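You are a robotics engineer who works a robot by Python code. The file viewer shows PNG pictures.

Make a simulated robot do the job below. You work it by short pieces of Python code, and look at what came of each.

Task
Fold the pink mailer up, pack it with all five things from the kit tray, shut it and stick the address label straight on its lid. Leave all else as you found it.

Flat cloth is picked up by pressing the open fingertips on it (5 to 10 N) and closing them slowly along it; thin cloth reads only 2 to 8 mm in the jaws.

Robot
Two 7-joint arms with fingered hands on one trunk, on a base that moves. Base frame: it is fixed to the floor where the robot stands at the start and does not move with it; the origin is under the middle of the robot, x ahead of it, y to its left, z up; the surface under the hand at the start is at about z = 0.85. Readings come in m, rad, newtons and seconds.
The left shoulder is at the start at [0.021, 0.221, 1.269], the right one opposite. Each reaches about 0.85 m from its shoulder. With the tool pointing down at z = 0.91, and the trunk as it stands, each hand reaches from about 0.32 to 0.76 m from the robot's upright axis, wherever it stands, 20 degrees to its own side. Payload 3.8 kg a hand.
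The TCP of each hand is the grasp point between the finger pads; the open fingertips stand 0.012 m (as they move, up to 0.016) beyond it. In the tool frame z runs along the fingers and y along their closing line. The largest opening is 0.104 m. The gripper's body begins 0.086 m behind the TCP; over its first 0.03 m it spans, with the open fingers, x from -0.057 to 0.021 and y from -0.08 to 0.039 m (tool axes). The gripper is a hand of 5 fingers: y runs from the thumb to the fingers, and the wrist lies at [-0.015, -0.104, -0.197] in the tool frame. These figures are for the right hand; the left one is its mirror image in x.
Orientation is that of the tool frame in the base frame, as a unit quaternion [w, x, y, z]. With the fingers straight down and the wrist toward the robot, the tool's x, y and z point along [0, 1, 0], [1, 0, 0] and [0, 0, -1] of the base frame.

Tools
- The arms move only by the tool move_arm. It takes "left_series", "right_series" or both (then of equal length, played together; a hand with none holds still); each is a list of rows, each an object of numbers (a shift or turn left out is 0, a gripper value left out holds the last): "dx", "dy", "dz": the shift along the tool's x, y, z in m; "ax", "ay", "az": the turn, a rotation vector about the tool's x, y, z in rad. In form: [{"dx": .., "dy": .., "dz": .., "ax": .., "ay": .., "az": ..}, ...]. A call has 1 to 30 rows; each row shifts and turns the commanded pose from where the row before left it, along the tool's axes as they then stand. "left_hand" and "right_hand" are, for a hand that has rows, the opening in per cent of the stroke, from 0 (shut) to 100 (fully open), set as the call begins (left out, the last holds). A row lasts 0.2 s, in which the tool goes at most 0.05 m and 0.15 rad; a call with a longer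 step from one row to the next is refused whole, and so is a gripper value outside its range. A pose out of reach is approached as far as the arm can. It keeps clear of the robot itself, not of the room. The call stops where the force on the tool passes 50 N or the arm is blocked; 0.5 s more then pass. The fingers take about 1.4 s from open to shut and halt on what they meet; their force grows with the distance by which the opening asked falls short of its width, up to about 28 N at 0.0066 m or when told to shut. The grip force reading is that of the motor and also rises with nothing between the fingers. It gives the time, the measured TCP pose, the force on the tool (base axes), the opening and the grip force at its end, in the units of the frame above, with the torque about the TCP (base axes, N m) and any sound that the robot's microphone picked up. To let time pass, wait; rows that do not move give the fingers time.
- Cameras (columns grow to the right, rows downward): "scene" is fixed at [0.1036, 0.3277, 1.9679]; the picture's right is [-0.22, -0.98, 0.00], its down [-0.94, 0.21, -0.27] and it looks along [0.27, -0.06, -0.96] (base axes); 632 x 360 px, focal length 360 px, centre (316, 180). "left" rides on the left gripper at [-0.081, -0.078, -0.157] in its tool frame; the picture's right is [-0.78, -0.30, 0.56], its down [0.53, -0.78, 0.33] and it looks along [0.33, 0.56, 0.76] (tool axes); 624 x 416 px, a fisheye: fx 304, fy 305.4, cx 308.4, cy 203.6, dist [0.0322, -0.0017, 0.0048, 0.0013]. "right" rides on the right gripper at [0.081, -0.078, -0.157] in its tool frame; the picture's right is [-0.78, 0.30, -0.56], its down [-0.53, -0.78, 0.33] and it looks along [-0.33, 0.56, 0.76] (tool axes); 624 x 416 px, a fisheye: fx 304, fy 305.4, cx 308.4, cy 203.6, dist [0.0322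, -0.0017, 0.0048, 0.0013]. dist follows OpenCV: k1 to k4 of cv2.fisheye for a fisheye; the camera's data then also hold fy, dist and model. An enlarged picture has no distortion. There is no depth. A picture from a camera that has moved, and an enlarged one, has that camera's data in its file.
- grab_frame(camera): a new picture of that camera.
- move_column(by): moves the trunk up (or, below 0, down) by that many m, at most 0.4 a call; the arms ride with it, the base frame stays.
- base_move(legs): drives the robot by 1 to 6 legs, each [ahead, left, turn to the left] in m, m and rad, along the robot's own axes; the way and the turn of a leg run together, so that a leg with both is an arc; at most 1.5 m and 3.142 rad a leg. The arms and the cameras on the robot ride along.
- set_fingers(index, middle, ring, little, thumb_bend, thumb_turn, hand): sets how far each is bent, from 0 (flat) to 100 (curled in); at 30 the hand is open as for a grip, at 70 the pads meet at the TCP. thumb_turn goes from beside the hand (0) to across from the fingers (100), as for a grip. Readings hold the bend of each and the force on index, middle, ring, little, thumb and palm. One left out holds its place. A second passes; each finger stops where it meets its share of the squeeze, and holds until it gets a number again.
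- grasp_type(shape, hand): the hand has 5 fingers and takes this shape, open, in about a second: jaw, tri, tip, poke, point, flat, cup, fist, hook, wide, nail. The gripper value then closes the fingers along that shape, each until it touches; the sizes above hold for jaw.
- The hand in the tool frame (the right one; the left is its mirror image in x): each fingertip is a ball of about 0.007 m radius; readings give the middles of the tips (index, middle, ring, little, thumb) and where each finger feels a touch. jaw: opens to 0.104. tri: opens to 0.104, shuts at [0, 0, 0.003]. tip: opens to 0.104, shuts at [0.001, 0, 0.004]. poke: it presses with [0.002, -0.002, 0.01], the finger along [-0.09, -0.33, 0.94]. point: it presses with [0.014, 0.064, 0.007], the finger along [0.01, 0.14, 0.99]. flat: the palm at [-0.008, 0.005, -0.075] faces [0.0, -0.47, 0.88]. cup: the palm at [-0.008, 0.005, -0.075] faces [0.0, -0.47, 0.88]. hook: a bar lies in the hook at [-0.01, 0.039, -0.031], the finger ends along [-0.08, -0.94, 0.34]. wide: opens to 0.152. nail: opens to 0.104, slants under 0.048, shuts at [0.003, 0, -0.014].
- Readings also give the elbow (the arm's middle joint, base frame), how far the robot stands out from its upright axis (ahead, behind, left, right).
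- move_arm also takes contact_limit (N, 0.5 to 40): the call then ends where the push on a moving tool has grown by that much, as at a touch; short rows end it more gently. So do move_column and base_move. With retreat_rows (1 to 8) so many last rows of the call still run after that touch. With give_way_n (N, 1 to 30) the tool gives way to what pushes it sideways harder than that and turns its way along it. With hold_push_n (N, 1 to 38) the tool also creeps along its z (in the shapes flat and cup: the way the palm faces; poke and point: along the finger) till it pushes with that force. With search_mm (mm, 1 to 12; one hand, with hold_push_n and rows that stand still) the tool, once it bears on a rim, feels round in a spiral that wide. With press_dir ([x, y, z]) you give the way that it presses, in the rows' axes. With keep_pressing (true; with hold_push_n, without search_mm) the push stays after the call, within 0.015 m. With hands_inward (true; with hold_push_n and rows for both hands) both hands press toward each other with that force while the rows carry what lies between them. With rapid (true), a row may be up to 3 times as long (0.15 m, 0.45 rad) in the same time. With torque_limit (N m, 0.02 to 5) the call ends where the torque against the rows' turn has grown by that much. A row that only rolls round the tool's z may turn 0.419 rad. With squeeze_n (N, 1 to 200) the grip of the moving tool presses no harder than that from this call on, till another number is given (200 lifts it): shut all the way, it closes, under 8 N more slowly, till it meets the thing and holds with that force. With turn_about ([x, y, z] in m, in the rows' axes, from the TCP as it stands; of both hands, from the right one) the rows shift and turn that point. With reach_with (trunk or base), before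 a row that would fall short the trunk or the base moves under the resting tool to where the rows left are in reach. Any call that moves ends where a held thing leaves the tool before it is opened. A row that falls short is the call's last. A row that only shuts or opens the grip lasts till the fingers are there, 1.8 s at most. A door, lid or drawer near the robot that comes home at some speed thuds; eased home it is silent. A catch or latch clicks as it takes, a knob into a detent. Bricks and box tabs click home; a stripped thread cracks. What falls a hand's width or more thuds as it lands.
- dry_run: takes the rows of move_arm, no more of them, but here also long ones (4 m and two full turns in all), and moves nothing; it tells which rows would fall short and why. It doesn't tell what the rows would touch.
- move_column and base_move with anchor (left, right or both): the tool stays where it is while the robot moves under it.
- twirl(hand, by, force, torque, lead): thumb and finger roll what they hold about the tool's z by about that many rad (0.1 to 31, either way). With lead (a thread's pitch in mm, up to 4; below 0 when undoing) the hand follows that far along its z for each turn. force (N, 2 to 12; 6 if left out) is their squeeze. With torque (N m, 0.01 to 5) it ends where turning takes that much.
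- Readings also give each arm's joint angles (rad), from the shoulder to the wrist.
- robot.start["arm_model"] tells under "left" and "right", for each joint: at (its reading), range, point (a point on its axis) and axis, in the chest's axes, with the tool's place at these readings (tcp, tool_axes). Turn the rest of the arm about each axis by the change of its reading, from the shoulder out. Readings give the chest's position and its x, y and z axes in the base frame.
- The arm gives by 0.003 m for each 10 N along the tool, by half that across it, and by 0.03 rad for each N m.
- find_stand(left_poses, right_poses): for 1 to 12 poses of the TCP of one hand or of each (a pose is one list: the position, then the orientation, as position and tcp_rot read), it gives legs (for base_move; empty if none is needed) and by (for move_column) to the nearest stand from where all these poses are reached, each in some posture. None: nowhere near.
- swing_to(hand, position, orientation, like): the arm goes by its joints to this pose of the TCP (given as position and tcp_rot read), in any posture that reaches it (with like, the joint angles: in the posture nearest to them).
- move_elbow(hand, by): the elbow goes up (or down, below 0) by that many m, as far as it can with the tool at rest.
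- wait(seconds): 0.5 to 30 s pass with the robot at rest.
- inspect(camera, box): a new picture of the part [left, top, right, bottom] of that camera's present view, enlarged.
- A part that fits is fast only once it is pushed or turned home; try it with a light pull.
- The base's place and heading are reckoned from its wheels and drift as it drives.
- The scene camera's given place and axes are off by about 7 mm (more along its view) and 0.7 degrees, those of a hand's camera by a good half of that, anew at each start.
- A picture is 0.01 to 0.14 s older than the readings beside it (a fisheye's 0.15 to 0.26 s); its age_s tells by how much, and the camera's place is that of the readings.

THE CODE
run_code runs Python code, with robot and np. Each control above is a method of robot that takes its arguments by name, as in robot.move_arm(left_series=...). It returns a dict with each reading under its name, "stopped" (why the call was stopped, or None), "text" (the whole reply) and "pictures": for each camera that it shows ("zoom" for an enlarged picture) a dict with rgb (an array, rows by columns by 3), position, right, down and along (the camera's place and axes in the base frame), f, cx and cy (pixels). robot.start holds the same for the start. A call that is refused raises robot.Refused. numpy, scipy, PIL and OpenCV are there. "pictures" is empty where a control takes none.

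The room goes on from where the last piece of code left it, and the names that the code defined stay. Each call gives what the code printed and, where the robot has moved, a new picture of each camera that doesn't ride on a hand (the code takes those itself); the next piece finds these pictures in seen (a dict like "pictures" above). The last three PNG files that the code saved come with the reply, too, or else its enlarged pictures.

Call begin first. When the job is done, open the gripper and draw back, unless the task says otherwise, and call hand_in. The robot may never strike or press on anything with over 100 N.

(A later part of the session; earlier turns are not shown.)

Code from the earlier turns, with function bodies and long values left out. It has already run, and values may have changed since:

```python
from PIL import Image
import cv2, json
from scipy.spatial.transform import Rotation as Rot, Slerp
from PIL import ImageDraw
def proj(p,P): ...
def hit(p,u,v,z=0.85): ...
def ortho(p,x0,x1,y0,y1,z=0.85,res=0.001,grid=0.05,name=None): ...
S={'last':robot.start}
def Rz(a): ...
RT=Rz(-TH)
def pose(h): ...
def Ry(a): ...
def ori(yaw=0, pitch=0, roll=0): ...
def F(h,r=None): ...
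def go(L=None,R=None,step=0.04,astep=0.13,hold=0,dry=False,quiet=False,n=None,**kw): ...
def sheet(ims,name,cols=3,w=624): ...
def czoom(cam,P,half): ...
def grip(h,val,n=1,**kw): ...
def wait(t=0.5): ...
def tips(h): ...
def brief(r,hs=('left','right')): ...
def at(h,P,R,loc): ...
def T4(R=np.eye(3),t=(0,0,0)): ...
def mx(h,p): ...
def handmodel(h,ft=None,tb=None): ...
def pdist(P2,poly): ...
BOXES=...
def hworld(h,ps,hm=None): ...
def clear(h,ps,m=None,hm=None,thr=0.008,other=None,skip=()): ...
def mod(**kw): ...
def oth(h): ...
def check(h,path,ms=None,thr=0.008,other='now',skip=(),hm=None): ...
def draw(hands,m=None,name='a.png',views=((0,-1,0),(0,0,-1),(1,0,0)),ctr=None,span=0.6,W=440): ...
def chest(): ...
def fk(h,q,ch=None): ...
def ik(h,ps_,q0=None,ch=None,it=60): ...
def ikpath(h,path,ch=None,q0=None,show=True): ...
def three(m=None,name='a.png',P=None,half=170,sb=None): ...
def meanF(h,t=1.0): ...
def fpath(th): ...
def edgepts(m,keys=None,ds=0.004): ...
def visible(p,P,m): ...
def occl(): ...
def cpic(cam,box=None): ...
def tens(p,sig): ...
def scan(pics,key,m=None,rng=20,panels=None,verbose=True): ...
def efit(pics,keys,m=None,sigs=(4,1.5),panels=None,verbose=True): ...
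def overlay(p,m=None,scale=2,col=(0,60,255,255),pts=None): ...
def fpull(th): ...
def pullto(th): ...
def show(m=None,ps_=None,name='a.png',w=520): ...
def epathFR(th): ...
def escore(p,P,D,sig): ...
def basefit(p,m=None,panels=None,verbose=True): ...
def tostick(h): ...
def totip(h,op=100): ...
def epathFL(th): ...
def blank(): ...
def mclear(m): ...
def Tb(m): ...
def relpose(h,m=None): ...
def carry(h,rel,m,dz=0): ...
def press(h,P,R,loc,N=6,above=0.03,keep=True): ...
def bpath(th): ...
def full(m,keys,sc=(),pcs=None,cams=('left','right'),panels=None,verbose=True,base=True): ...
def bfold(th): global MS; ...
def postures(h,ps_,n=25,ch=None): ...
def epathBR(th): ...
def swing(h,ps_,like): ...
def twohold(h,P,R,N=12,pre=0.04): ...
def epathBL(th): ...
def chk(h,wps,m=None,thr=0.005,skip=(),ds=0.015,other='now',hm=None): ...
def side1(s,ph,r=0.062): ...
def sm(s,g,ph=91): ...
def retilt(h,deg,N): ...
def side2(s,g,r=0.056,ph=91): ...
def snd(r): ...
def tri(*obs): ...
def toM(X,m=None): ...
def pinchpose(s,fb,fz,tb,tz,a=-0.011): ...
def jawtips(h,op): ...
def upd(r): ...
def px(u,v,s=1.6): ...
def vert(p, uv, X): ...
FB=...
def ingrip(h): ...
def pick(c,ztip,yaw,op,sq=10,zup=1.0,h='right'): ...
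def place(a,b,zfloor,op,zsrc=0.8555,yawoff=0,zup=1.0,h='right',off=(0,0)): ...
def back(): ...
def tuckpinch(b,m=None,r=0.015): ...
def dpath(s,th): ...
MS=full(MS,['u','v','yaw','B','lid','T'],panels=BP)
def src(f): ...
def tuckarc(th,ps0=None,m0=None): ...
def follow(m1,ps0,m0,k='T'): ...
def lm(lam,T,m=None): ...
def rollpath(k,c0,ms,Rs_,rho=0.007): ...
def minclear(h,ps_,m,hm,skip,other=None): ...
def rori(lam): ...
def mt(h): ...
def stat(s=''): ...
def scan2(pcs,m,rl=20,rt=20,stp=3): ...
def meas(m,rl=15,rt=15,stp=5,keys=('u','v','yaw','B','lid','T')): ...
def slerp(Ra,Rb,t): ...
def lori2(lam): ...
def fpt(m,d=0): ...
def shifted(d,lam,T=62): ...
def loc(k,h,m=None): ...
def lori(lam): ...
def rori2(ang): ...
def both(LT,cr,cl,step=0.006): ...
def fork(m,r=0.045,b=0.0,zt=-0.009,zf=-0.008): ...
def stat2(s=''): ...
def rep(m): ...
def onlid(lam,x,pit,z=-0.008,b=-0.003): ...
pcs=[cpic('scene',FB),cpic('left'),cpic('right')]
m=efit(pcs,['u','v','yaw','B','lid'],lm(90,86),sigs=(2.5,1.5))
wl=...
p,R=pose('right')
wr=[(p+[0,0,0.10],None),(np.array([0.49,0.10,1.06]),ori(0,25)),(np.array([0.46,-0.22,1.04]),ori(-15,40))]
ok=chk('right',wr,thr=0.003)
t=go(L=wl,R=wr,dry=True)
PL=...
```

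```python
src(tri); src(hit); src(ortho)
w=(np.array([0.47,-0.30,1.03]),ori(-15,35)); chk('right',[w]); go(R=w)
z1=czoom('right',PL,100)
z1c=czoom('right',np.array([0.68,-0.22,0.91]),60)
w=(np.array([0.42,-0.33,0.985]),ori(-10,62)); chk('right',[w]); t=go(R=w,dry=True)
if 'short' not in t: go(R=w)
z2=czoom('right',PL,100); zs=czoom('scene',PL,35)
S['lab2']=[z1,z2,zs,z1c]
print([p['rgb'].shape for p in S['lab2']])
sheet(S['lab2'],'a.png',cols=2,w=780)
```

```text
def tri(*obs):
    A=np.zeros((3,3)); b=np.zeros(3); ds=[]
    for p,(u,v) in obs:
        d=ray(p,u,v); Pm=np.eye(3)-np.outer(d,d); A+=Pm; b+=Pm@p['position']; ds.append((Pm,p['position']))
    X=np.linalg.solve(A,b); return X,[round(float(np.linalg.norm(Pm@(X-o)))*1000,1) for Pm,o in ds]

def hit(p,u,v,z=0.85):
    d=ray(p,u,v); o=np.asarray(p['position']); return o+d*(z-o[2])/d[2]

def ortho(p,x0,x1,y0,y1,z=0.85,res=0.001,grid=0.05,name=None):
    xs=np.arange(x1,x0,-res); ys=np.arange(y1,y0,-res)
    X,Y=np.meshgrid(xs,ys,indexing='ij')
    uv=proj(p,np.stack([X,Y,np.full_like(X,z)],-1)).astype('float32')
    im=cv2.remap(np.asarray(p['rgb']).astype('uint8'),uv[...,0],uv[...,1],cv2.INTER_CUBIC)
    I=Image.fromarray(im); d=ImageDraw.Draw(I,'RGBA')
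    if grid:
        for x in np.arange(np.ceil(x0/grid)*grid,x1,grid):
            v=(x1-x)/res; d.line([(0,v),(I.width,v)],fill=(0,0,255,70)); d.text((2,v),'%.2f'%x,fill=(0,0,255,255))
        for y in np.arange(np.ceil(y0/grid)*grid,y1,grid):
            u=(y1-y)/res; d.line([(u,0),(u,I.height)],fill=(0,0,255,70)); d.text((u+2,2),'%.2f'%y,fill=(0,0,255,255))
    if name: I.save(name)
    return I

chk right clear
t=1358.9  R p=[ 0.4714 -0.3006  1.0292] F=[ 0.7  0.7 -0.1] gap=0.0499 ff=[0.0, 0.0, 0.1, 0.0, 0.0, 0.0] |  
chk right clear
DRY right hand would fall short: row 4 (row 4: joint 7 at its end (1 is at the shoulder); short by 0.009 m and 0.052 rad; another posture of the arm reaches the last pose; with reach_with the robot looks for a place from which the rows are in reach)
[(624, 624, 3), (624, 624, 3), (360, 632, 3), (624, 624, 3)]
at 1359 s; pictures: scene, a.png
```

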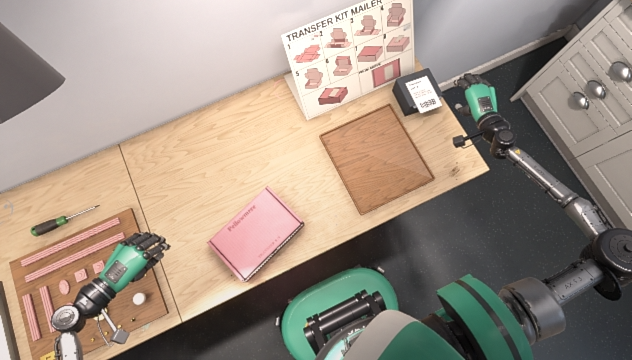

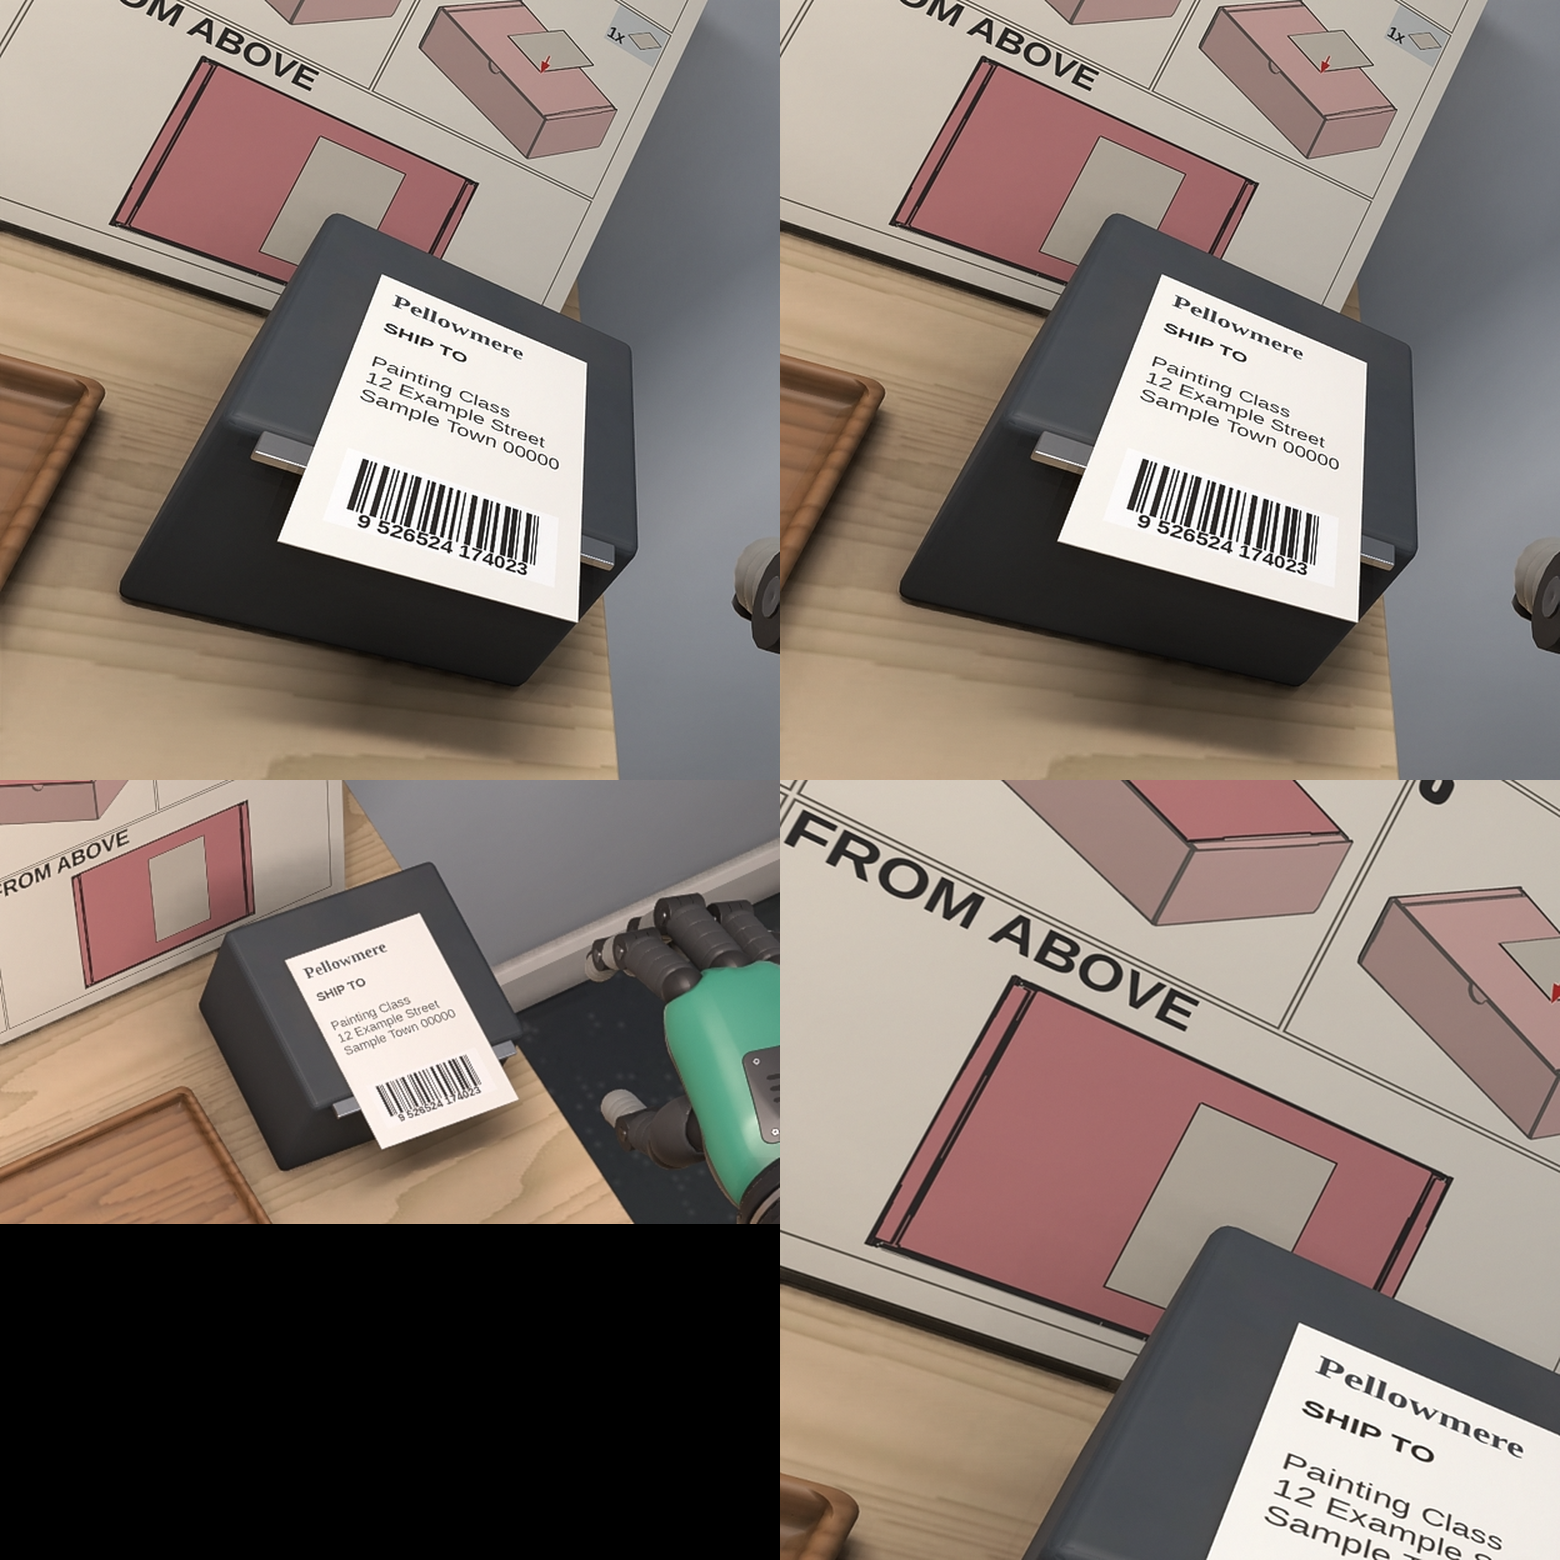

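```python
zA=S['lab1'][1]; k=624/780; ks=632/780
def px(x,y,k): return ((x+0.5)*k-0.5,(y+0.5)*k-0.5)
A={'BL':(1123-780,254),'BR':(1279-780,320),'FL':(1123-780,485),'FR':(1329-780,541),'bar':(1083-780,413)}
Bq={'BL':(381,275),'BR':(587,363),'FL':(278,542),'FR':(578,622),'bar':(251,451)}
Sc={'BL':(285,959-780),'BR':(420,913-780),'FL':(382,1149-780),'FR':(518,1101-780),'bar':(337,1115-780)}
LC={}
for n in A:
    X2,e2=tri((zA,px(*A[n],k)),(z1,px(*Bq[n],k)))
    X,e=tri((zA,px(*A[n],k)),(z1,px(*Bq[n],k)),(zs,px(*Sc[n],ks))); LC[n]=X
    print(n,np.round(X2,4),e2,np.round(X,4),e)
print('w',np.linalg.norm(LC['BL']-LC['BR']),np.linalg.norm(LC['FL']-LC['FR']),'l',np.linalg.norm(LC['BL']-LC['FL']),np.linalg.norm(LC['BR']-LC['FR']))
d=(LC['BL']+LC['BR']-LC['FL']-LC['FR']); print('yaw',np.degrees(np.arctan2(d[1],d[0])))
# card: homography from the box's corners in the scene zoom
Hm=cv2.getPerspectiveTransform(np.float32([(72,876-780),(248,801-780),(255,914-780),(86,988-780)]),np.float32([(0.077,0.119),(0.077,-0.119),(-0.077,-0.119),(-0.077,0.119)]))
print(np.round(cv2.perspectiveTransform(np.float32([[(148,858-780),(204,835-780),(210,918-780),(156,942-780)]]),Hm)[0],4))
```

```text
BL [ 0.6191 -0.2383  0.9238] [1.0, 1.0] [ 0.6134 -0.2357  0.9269] [1.3, 1.8, 2.0]
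BR [ 0.6121 -0.3151  0.9248] [0.9, 0.9] [ 0.6057 -0.3104  0.9288] [1.0, 1.9, 1.9]
FL [ 0.5035 -0.2295  0.9236] [0.7, 0.7] [ 0.4996 -0.2271  0.9269] [1.2, 1.7, 1.9]
FR [ 0.4973 -0.3059  0.9246] [0.8, 0.8] [ 0.4916 -0.2998  0.9306] [0.9, 2.2, 1.8]
bar [ 0.5298 -0.2186  0.9219] [0.6, 0.6] [ 0.5261 -0.2168  0.9247] [1.0, 1.4, 1.6]
w 0.07509371961327682 0.07326896564411113 l 0.11407619022652334 0.11456834790559126
yaw -4.818628850224112
[[ 0.0587  0.0191]
 [ 0.0575 -0.0571]
 [-0.0555 -0.0565]
 [-0.0561  0.0194]]
at 1359 s; pictures: none, as the robot has not moved
```

```python
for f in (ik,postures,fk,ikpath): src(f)
print(S['last']['right_joint angles'],RT@np.array(S['last']['right_elbow']))
print([ (j['range']) for j in robot.start['arm_model']['right']['joints']] if 'joints' in robot.start['arm_model']['right'] else robot.start['arm_model']['right'])
```

```text
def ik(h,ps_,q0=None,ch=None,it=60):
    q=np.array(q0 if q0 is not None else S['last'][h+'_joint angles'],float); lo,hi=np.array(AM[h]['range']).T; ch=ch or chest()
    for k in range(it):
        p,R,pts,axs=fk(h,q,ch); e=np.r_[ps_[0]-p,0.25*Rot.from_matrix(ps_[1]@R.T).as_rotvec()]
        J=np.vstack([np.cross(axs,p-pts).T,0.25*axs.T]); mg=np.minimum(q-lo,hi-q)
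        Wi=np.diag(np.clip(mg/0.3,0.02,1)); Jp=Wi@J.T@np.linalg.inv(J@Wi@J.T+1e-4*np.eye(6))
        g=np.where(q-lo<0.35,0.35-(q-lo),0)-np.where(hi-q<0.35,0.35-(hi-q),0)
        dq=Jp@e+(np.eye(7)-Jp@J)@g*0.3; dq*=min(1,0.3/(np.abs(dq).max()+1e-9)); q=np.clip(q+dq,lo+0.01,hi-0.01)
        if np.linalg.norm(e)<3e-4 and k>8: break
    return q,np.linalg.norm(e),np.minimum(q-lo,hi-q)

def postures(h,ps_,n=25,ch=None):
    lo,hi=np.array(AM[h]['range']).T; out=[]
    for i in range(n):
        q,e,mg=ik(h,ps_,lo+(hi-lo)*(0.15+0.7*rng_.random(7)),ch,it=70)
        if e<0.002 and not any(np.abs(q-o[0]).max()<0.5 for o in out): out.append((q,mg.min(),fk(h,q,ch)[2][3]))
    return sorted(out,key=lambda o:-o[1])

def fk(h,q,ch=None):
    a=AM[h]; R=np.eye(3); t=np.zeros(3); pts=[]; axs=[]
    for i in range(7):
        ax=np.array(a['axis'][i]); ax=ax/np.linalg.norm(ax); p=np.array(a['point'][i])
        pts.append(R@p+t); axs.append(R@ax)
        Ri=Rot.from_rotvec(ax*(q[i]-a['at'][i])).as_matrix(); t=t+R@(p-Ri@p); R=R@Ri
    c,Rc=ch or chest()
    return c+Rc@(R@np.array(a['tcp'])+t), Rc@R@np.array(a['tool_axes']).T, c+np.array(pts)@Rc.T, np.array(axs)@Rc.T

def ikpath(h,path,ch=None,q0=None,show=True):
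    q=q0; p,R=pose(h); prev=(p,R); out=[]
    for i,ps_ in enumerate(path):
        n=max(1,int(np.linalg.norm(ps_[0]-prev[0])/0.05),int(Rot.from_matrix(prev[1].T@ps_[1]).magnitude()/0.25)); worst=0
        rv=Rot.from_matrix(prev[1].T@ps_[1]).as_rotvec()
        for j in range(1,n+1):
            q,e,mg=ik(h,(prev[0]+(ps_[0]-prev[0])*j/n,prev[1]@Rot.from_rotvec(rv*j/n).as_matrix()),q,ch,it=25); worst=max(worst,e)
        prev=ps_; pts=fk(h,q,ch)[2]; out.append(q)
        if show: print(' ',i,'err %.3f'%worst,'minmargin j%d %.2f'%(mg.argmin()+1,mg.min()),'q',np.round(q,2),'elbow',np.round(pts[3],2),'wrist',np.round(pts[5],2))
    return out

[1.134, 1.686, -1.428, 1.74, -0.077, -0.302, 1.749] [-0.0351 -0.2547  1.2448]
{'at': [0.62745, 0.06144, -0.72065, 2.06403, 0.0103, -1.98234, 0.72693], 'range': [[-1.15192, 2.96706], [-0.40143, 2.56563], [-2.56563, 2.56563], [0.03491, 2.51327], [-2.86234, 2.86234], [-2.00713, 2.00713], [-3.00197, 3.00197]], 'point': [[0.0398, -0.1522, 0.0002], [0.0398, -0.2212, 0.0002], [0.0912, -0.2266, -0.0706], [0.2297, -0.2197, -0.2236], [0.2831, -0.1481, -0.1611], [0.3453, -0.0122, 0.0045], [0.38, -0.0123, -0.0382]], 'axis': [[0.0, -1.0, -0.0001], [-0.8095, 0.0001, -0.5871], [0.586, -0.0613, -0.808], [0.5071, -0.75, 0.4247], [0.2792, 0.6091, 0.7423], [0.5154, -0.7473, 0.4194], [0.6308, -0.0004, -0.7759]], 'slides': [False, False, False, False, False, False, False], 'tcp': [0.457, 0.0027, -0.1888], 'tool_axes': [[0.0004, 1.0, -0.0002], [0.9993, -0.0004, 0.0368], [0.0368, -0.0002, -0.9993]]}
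at 1359 s; pictures: none, as the robot has not moved
```

```python
go(R=(np.array([0.45,-0.16,1.08]),ori(-10,35)),L=(np.array([0.42,0.66,1.12]),ori(-30,30)),quiet=True)
r=upd(robot.base_move(legs=[[-0.04,-0.25,0]])); brief(r)
print(RT@np.array(r['chest position']))
r=upd(robot.grasp_type(shape='tri',hand='right')); print(r['right_fingertips'])
r=grip('right',30,n=3); print(r['right_fingertips'],r['right_finger_gap'])
r=grip('right',6,n=3); print(r['right_fingertips'],r['right_finger_gap'])
r=grip('right',32,n=3); print(r['right_fingertips'],r['right_finger_gap'])
```

```text
t=1362.3  L p=[0.381  0.4033 1.1214] F=[ 0.2  0.6 -0.5] gap=0.0154 ff=[0.0, 0.1, 0.1, 0.0, 0.0, 0.0] | R p=[ 0.4071 -0.4187  1.0769] F=[1.1 0.4 0.3] gap=0.0499 ff=[0.1, 0.0, 0.0, 0.0, 0.0, 0.1] |  
[-0.1133  0.0043  1.2389]
[[0.0092, 0.0585, 0.0032], [-0.0096, 0.0582, 0.0042], [-0.0253, -0.009, -0.051], [-0.036, -0.009, -0.0582], [-0.0011, -0.0598, 0.0017]]
[[0.0096, 0.0216, 0.0042], [-0.0083, 0.0217, 0.0049], [-0.025, -0.0066, -0.0551], [-0.0363, -0.0086, -0.0608], [-0.0003, -0.0226, 0.0031]] 0.0281
[[0.0081, 0.0099, 0.0038], [-0.0088, 0.0098, 0.0041], [-0.0251, -0.0071, -0.0554], [-0.0371, -0.0075, -0.0614], [0.0, -0.0105, 0.0037]] 0.0073
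[[0.0083, 0.0243, 0.0044], [-0.0092, 0.0235, 0.0034], [-0.0251, -0.0071, -0.0554], [-0.0371, -0.0075, -0.0614], [-0.0008, -0.0253, 0.003]] 0.0341
at 1368 s; pictures: scene
```

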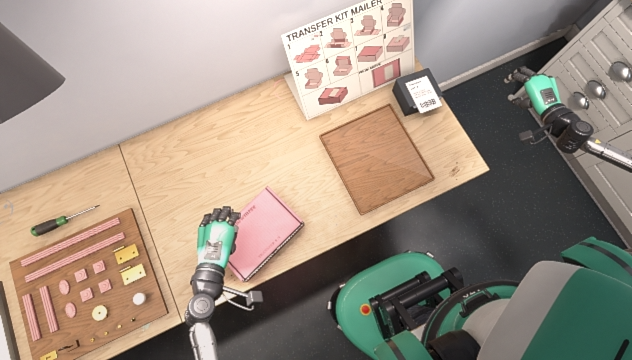

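```python
from scipy.optimize import least_squares
from scipy.ndimage import map_coordinates, gaussian_filter
LW,LL=0.0762,0.1143
def labpts(T,n=14):
    P=[];N=[]
    for ax,sg in ((0,1),(0,-1),(1,1),(1,-1)):
        for t in np.linspace(-0.88,0.88,n):
            q=np.zeros(3); q[ax]=sg*(LL/2,LW/2)[ax]; q[1-ax]=t*(LL/2,LW/2)[1-ax]; P.append(q); e=np.zeros(3); e[1-ax]=1; N.append(e)
    P=np.array(P); N=np.array(N); return P@T[:3,:3].T+T[:3,3], N@T[:3,:3].T
def labcorners(T): return np.array([[1,1,0],[1,-1,0],[-1,-1,0],[-1,1,0]])*[LL/2,LW/2,0]@T[:3,:3].T+T[:3,3]
def labfit(pcs,T,rngs=(25,10,4),free=(0,1,2,3,4,5),verbose=True,chan=None):
    T=T.copy(); G=[gaussian_filter((np.asarray(p['rgb'],float).min(2) if chan is None else np.asarray(p['rgb'],float)[...,chan]),0.7) for p in pcs]
    for rg in rngs:
        P,D=labpts(T); obs=[]
        for p,g in zip(pcs,G):
            a=proj(p,P); t=proj(p,P+D*0.002)-a; t/=np.linalg.norm(t,axis=1)[:,None]; n=np.c_[-t[:,1],t[:,0]]
            c=proj(p,T[:3,3][None])[0]; n*=np.sign(((a-c)*n).sum(1))[:,None]
            s=np.arange(-rg,rg+0.01,0.25); Q=a[:,None]+n[:,None]*s[None,:,None]
            I=map_coordinates(g,[Q[...,1],Q[...,0]],order=1,mode='nearest'); gr=I[:,:-6]-I[:,6:]
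            # the label's edge: bright inside, and it stays darker outside
            out=np.array([[I[i,j+6:].max() for j in range(gr.shape[1])] for i in range(len(I))]); sc=np.minimum(gr,I[:,:-6]-out+8)
            j=sc.argmax(1); ok=(sc.max(1)>14)&(a[:,0]>2)&(a[:,1]>2)&(a[:,0]<g.shape[1]-3)&(a[:,1]<g.shape[0]-3)
            obs.append((p,ok,a+n*s[j+3][:,None],n))
        def mk(x):
            y=np.zeros(6); y[list(free)]=x; M=T.copy(); M[:3,3]+=y[:3]*0.001; M[:3,:3]=T[:3,:3]@Rot.from_rotvec(y[3:]*0.01).as_matrix(); return M
        def res(x):
            P,_=labpts(mk(x)); return np.concatenate([((proj(p,P)-q)*n).sum(1)[ok] for p,ok,q,n in obs]+[0.02*x])
        o=least_squares(res,np.zeros(len(free)),loss='cauchy',f_scale=max(0.7,rg/6)); T=mk(o.x)
    e=Rot.from_matrix(T[:3,:3]).as_euler('ZYX',degrees=True)
    if verbose: print('label',np.round(T[:3,3],4),'yaw/pitch/roll',np.round(e,2),'n',[int(o_[1].sum()) for o_ in obs],'med res %.2f'%np.median(np.abs(o.fun)))
    return T
def labshow(pcs,T,name='a.png',cols=2,w=780):
    ims=[]
    for p in pcs:
        I=Image.fromarray(np.asarray(p['rgb']).astype('uint8')); s=w/I.width; I=I.resize((w,int(I.height*s)),Image.LANCZOS); d=ImageDraw.Draw(I)
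        for q in (proj(p,np.vstack([labpts(T)[0],labcorners(T)]))+0.5)*s: d.ellipse([q[0]-1.5,q[1]-1.5,q[0]+1.5,q[1]+1.5],fill=(255,0,0))
        ims.append(I)
    sheet(ims,name,cols=cols,w=w)
TL=T4(Rz(-4.8),(0.556,-0.270,0.926))
TL0=labfit([zA,z1],TL)
w=(np.array([0.47,-0.31,1.02]),ori(-8,35)); chk('right',[w]); t=go(R=w,dry=True)
go(R=w,quiet=True); y1=czoom('right',TL0[:3,3],100)
w=[(np.array([0.43,-0.27,0.97]),ori(-5,52)),(np.array([0.455,-0.262,0.945]),ori(-5,60))]; ok=chk('right',w); t=go(R=w,dry=True)
if ok and 'short' not in t:
    go(R=w,step=0.02); y2=czoom('right',TL0[:3,3],80)
    TL1=labfit([y1],TL0,free=(0,1,2,5)); TL=labfit([y1,y2],TL1)
    labshow([y1,y2],TL)
```

```text
label [ 0.5561 -0.2715  0.9251] yaw/pitch/roll [-4.44 -0.38 -0.77] n [54, 56] med res 0.51
chk right clear
DRY every row is in reach
chk right clear
DRY every row is in reach
t=1371.3  R p=[ 0.4545 -0.2596  0.9453] F=[ 0.5  0.9 -0.5] gap=0.0341 ff=[0.1, 0.1, 0.1, 0.0, 0.0, 0.1] |  
label [ 0.5519 -0.2713  0.9254] yaw/pitch/roll [-4.2  -0.37 -0.77] n [56] med res 0.22
label [ 0.5496 -0.2709  0.9279] yaw/pitch/roll [-4.21 -0.33 -0.12] n [56, 56] med res 0.22
at 1371 s; pictures: scene, a.png
```

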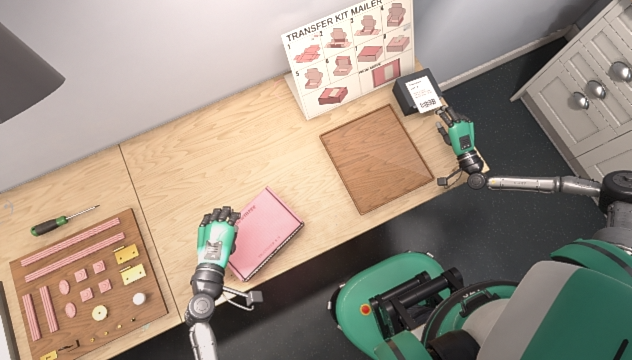

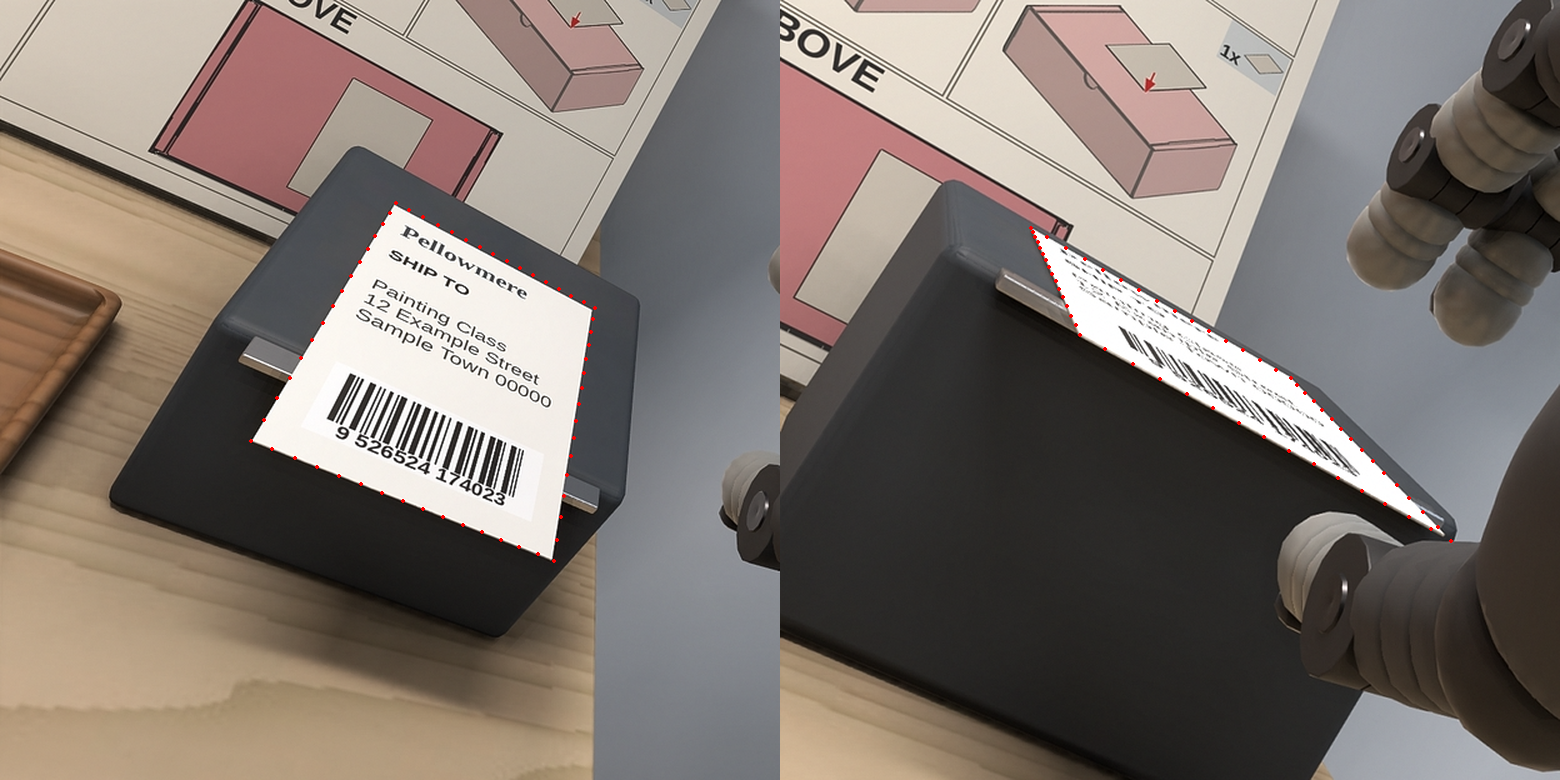

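```python
hmR=handmodel('right')
Rg=ori(-4.3,64); Pg=(TL@[-LL/2+0.015,0,0,1])[:3]; Pg[2]=0.9272
G=at('right',Pg,Rg,[0,0,0.0037]); ex=TL[:3,0]
w=[(G[0]-ex*0.04,Rg),G]
BOXES['printer']=((0.53,-0.345,0.85),(0.645,-0.205,0.927))
print(clear('right',G,MS,hmR,0.02)); t=go(R=w,dry=True)
if 'short' not in t:
    go(R=w[0],step=0.015,astep=0.06); go(R=w[1],step=0.006,hold=1)
    y3=czoom('right',Pg,70); TLb=labfit([y3],TL,free=(0,1,2)); 
    print(np.round((np.linalg.inv(TL)@np.c_[tips('right'),np.ones(5)].T).T[[0,1,4],:3],4))
    labshow([y3,czoom('scene',Pg,35)],TL)
```

```text
{'table:wrist': 19, 'printer:I3': 17, 'printer:M3': 18}
DRY every row is in reach
t=1372.1  R p=[ 0.4647 -0.2659  0.9272] F=[ 0.2 -0.3 -0.2] gap=0.0341 ff=[0.1, 0.1, 0.0, 0.0, 0.1, 0.0] |  
t=1374.2  R p=[ 0.5051 -0.268   0.9294] F=[ 1.2  0.3 -0.6] gap=0.0341 ff=[0.0, 0.0, 0.1, 0.1, 0.0, 0.0] |  
label [ 0.4352 -0.2288  0.9279] yaw/pitch/roll [-4.21 -0.33 -0.12] n [10] med res 0.10
[[-0.0299  0.0079  0.0217]
 [-0.0311 -0.0096  0.0214]
 [-0.053  -0.0011 -0.0222]]
at 1374 s; pictures: scene, a.png
```

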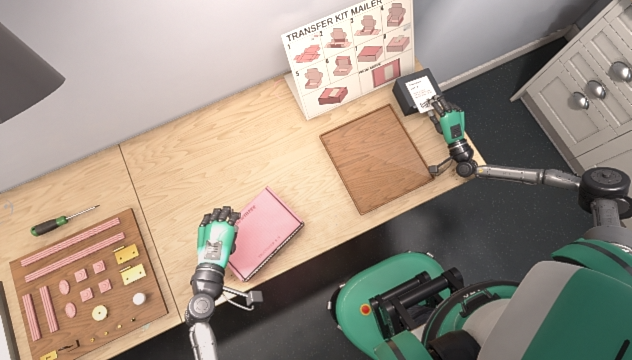

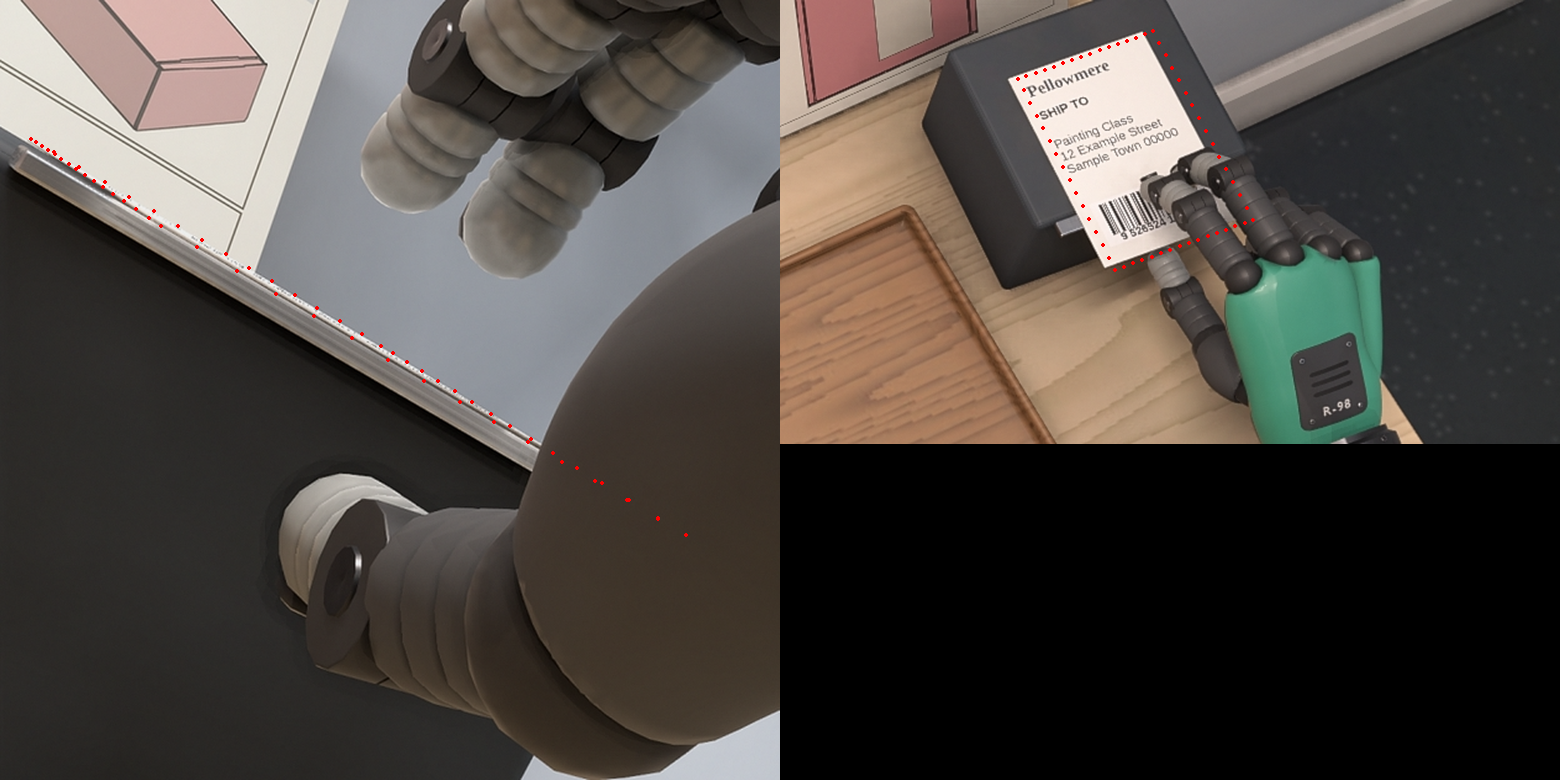

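```python
r=grip('right',12,n=2,squeeze_n=6); brief(r,['right'])
r=grip('right',0,n=3,squeeze_n=6); brief(r,['right'])
for i in range(2):
    r=wait(0.5); print(r['right_fingertips'],r['right_finger forces'],r.get('right_touch'),np.round(F('right'),1))
y3=czoom('right',Pg,70)
labshow([y3,czoom('scene',Pg,35)],TL)
```

```text
t=1376.0  R p=[ 0.5052 -0.2682  0.9296] F=[-0.3 -0.  -0.3] gap=0.0128 ff=[0.1, 0.0, 0.0, 0.0, 0.0, 0.1] |  {'left_mean force': [0.0, 0.0, 0.11], 'right_mean force': [0.1, -0.14, 0.18]}
t=1377.5  R p=[ 0.505  -0.2667  0.9293] F=[ 0.2 -0.6 -0.4] gap=0.0005 ff=[2.4, 2.9, 0.0, 0.1, 4.8, 0.1] |  {'left_mean force': [0.02, -0.16, 0.09], 'right_mean force': [0.07, -0.01, -0.11], 'right_touch': [[0.0086, 0.0004, 0.0054], [-0.0092, 0.0, 0.0073], None, None, [0.0003, -0.004, -0.0032]]}
[[0.0075, 0.0052, 0.002], [-0.0093, 0.0052, 0.0041], [-0.0255, -0.0071, -0.0634], [-0.0357, -0.0068, -0.0691], [-0.0002, -0.0089, 0.0033]] [1.6, 2.0, 0.0, 0.1, 5.4, 0.0] [[0.008, 0.0004, 0.0062], [-0.0093, -0.0003, 0.0059], None, None, [-0.0004, -0.0048, -0.0033]] [0.4 0.5 0.4]
[[0.0075, 0.0052, 0.002], [-0.0093, 0.0052, 0.0041], [-0.0253, -0.0046, -0.0653], [-0.037, -0.0062, -0.0705], [-0.0002, -0.0089, 0.0033]] [1.7, 3.7, 0.0, 0.0, 4.8, 0.0] [[0.0086, 0.0002, 0.0061], [-0.0076, 0.0005, 0.0082], None, None, [0.0007, -0.0053, -0.0034]] [ 0.1 -0.2  0.4]
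at 1379 s; pictures: scene, a.png
```

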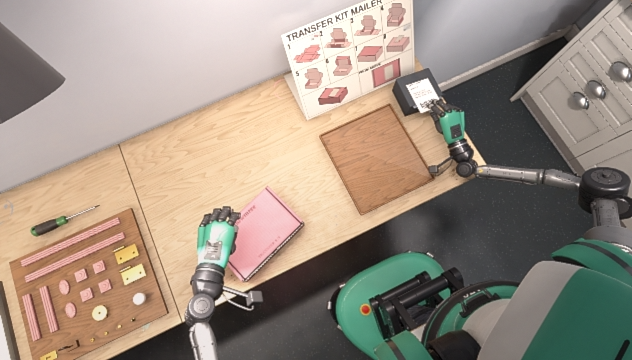

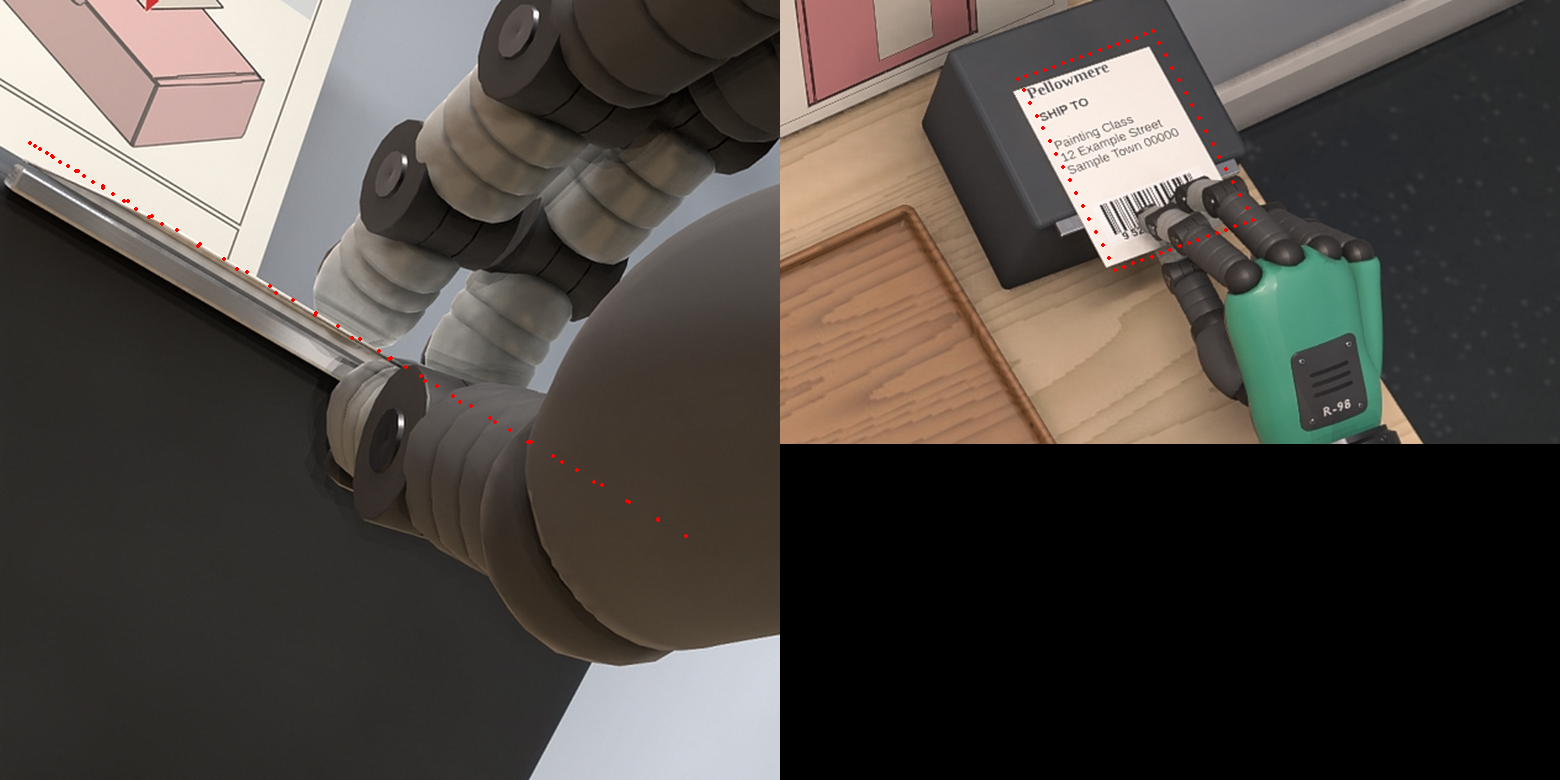

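```python
p0,R0g=pose('right')
for d in ((0.002,0.003),(0.005,0.007),(0.009,0.013),(0.014,0.02)):
    r=go(R=(p0-ex*d[0]+[0,0,d[1]],None),step=0.002,quiet=True); print(d,np.round(F('right'),1),r['right_finger forces'],r.get('right_touch'))
    if np.linalg.norm(F('right'))>5 or r['stopped']: break
y3=czoom('right',pose('right')[0]+ex*0.03,90)
sheet([y3,czoom('scene',Pg,35)],'a.png',cols=2,w=780)
```

```text
(0.002, 0.003) [-0.  -0.5 -0.8] [1.8, 2.9, 0.0, 0.0, 4.3, 0.0] [[0.0077, -0.0001, 0.0067], [-0.0095, 0.0001, 0.0062], None, None, [0.0001, -0.0041, -0.0029]]
(0.005, 0.007) [-0.4 -0.9  0.8] [1.7, 2.6, 0.0, 0.1, 4.1, 0.0] [[0.009, -0.0007, 0.005], [-0.0092, 0.0, 0.0058], None, None, [0.0003, -0.0043, -0.0021]]
(0.009, 0.013) [0.1 0.2 0.4] [1.8, 2.5, 0.0, 0.0, 4.1, 0.1] [[0.0081, 0.0, 0.0043], [-0.0087, -0.0007, 0.0047], None, None, [0.0, -0.0026, 0.0014]]
(0.014, 0.02) [-0.2 -0.3  0.8] [1.7, 2.2, 0.1, 0.1, 4.0, 0.0] [[0.0081, -0.0002, 0.005], [-0.0089, -0.0003, 0.0046], None, None, [-0.0006, -0.0019, 0.0015]]
at 1383 s; pictures: scene, a.png
```

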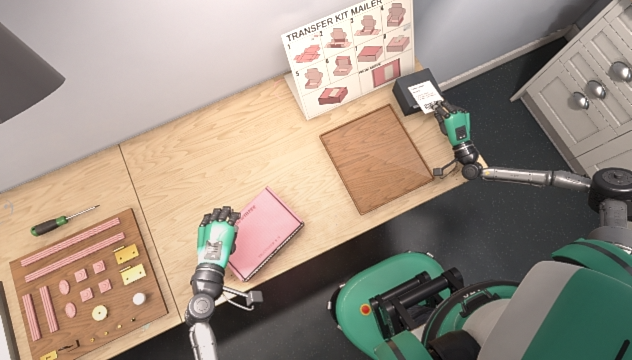

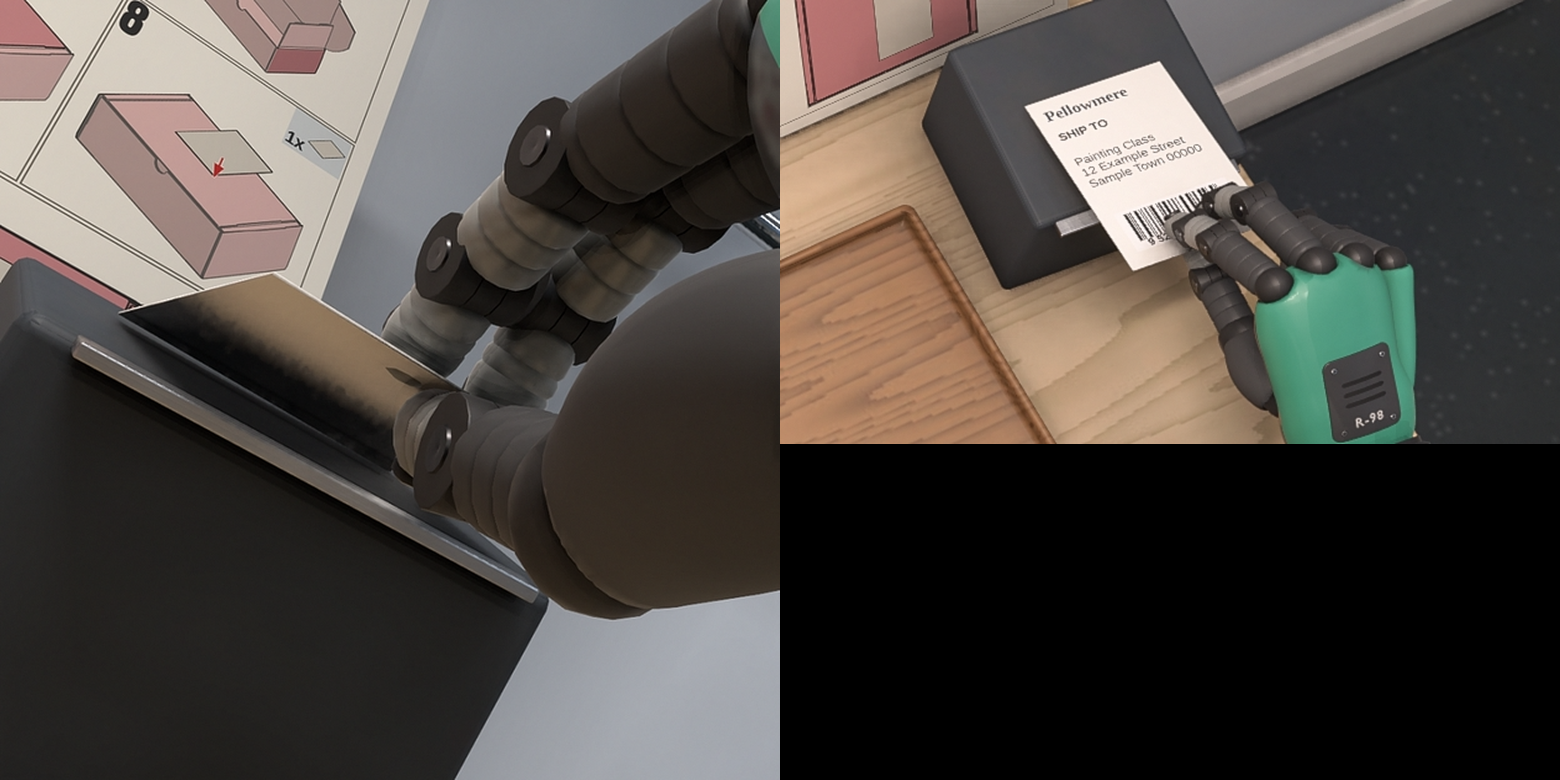

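```python
p,R=pose('right')
r=go(R=[(p+[-0.01,0,0.04],None),(p+[-0.04,0.02,0.08],None)],step=0.008,hold=1); print(r.get('right_touch'))
def TH(h='right'): p,R=pose(h); return T4(R,p)
def inhand(tilt,x0=-LL/2+0.014):
    # label frame in the tool frame; tilt>0: far end turned toward the fingers' side
    Rl=np.c_[[0,0,1.],[1.,0,0],[0,1.,0]]@Ry(-tilt)
    return T4(Rl,np.array([0,-0.0015,0.0035])-Rl@[x0,0,0])
Tg=TH()@inhand(12)
ya=czoom('right',Tg[:3,3],110); yb=czoom('scene',Tg[:3,3],35)
labshow([ya,yb],Tg)
```

```text
t=1385.8  R p=[ 0.4506 -0.2458  1.0304] F=[-0.4  0.1  0. ] gap=0.0000 ff=[1.9, 2.0, 0.0, 0.0, 3.8, 0.0] |  {'right_touch': [[0.0086, -0.0009, 0.003], [-0.0085, -0.0011, 0.0031], None, None, [-0.0008, -0.0008, 0.003]]}
[[0.0086, -0.0009, 0.003], [-0.0085, -0.0011, 0.0031], None, None, [-0.0008, -0.0008, 0.003]]
at 1386 s; pictures: scene, a.png
```

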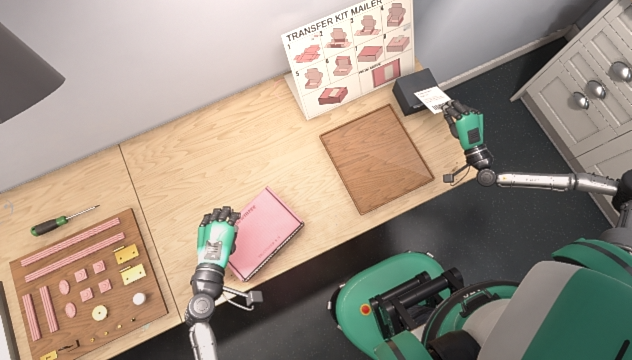

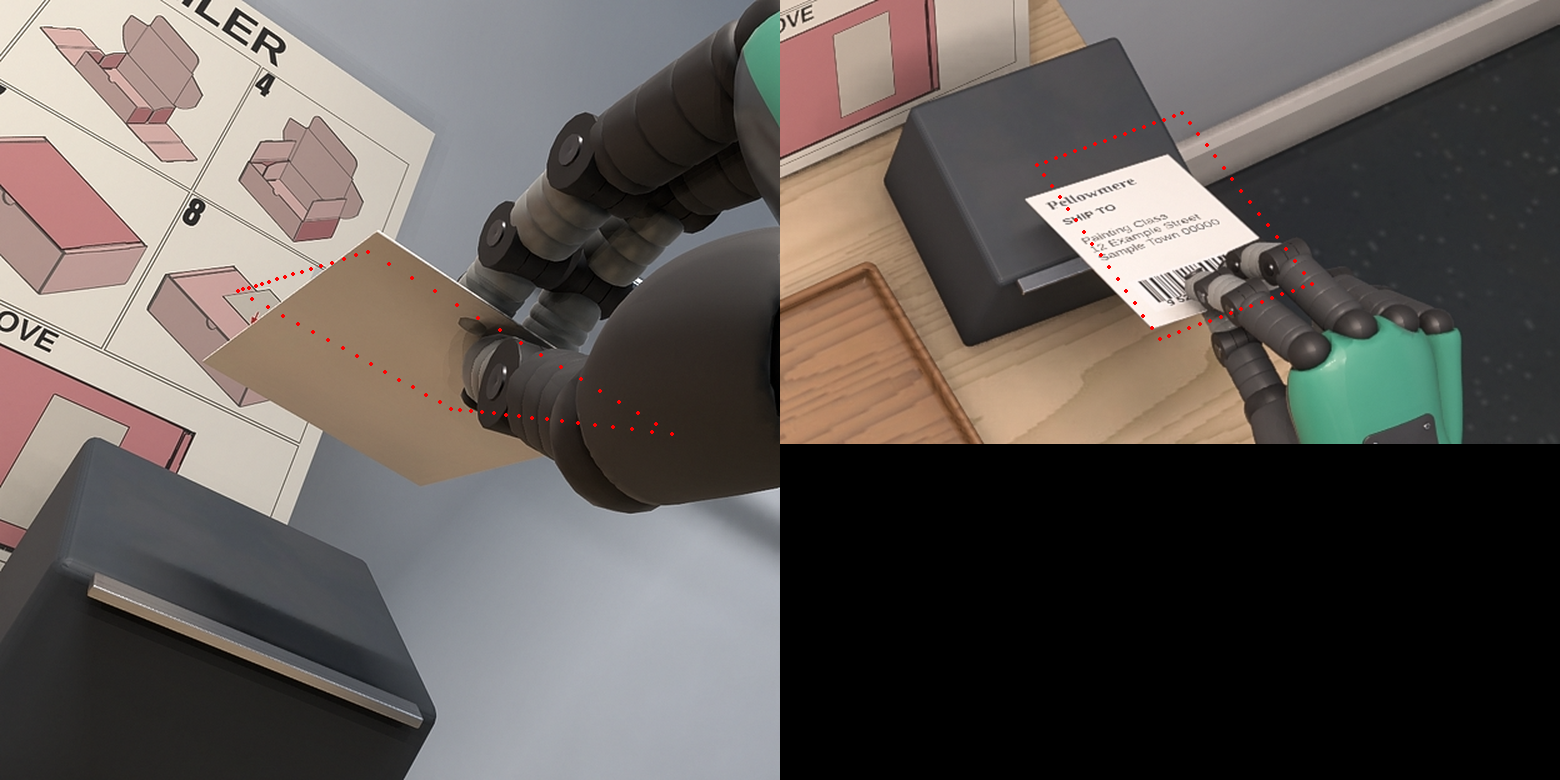

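```python
def cornerfit(obs,T,pinch=None,wp=2000):
    def mk(x):
        M=T.copy(); M[:3,3]+=x[:3]*0.001; M[:3,:3]=T[:3,:3]@Rot.from_rotvec(x[3:]*0.01).as_matrix(); return M
    def res(x):
        M=mk(x); C=labcorners(M); out=[wt*(proj(p,C[i][None])[0]-np.array(q)) for p,i,q,wt in obs]
        if pinch is not None: out.append([wp*(np.linalg.inv(M)@np.r_[pinch,1])[2]])
        return np.concatenate(out)
    o=least_squares(res,np.zeros(6)); print('res',np.round(o.fun,1)); return mk(o.x)
# corner order: far-left, far-right, near-right, near-left
pin=(TH()@[0,-0.001,0.003,1])[:3]
Tn=cornerfit([(ya,3,px(383,230,k),1),(ya,0,px(204,358,k),1),(ya,1,px(421,486,k),1)],TH()@inhand(-3),pin)
def desc(T):
    e=Rot.from_matrix(T[:3,:3]).as_euler('ZYX',degrees=True); return 'c=%s ypr=%s'%(np.round(T[:3,3],4),np.round(e,2))
print(desc(Tn),'pinch in label',np.round((np.linalg.inv(Tn)@np.r_[pin,1])[:3],4))
IH=np.linalg.inv(TH())@Tn
print('rel to nominal',desc(np.linalg.inv(inhand(0))@IH))
Ts_=labfit([yb],Tn,free=(0,1,4,5))
labshow([ya,yb],Tn)
```

```text
res [-0.   0.1 -0.1 -0.1  0.1  0.1 -0.1]
c=[ 0.4925 -0.2502  1.0077] ypr=[-4.41 27.24  3.21] pinch in label [-0.0449  0.0011 -0.0001]
rel to nominal c=[ 0.0012 -0.0012 -0.0005] ypr=[-0.09  1.32  3.27]
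label [ 0.4934 -0.2455  1.0077] yaw/pitch/roll [-4.17 27.44  3.32] n [46] med res 0.29
at 1386 s; pictures: a.png
```

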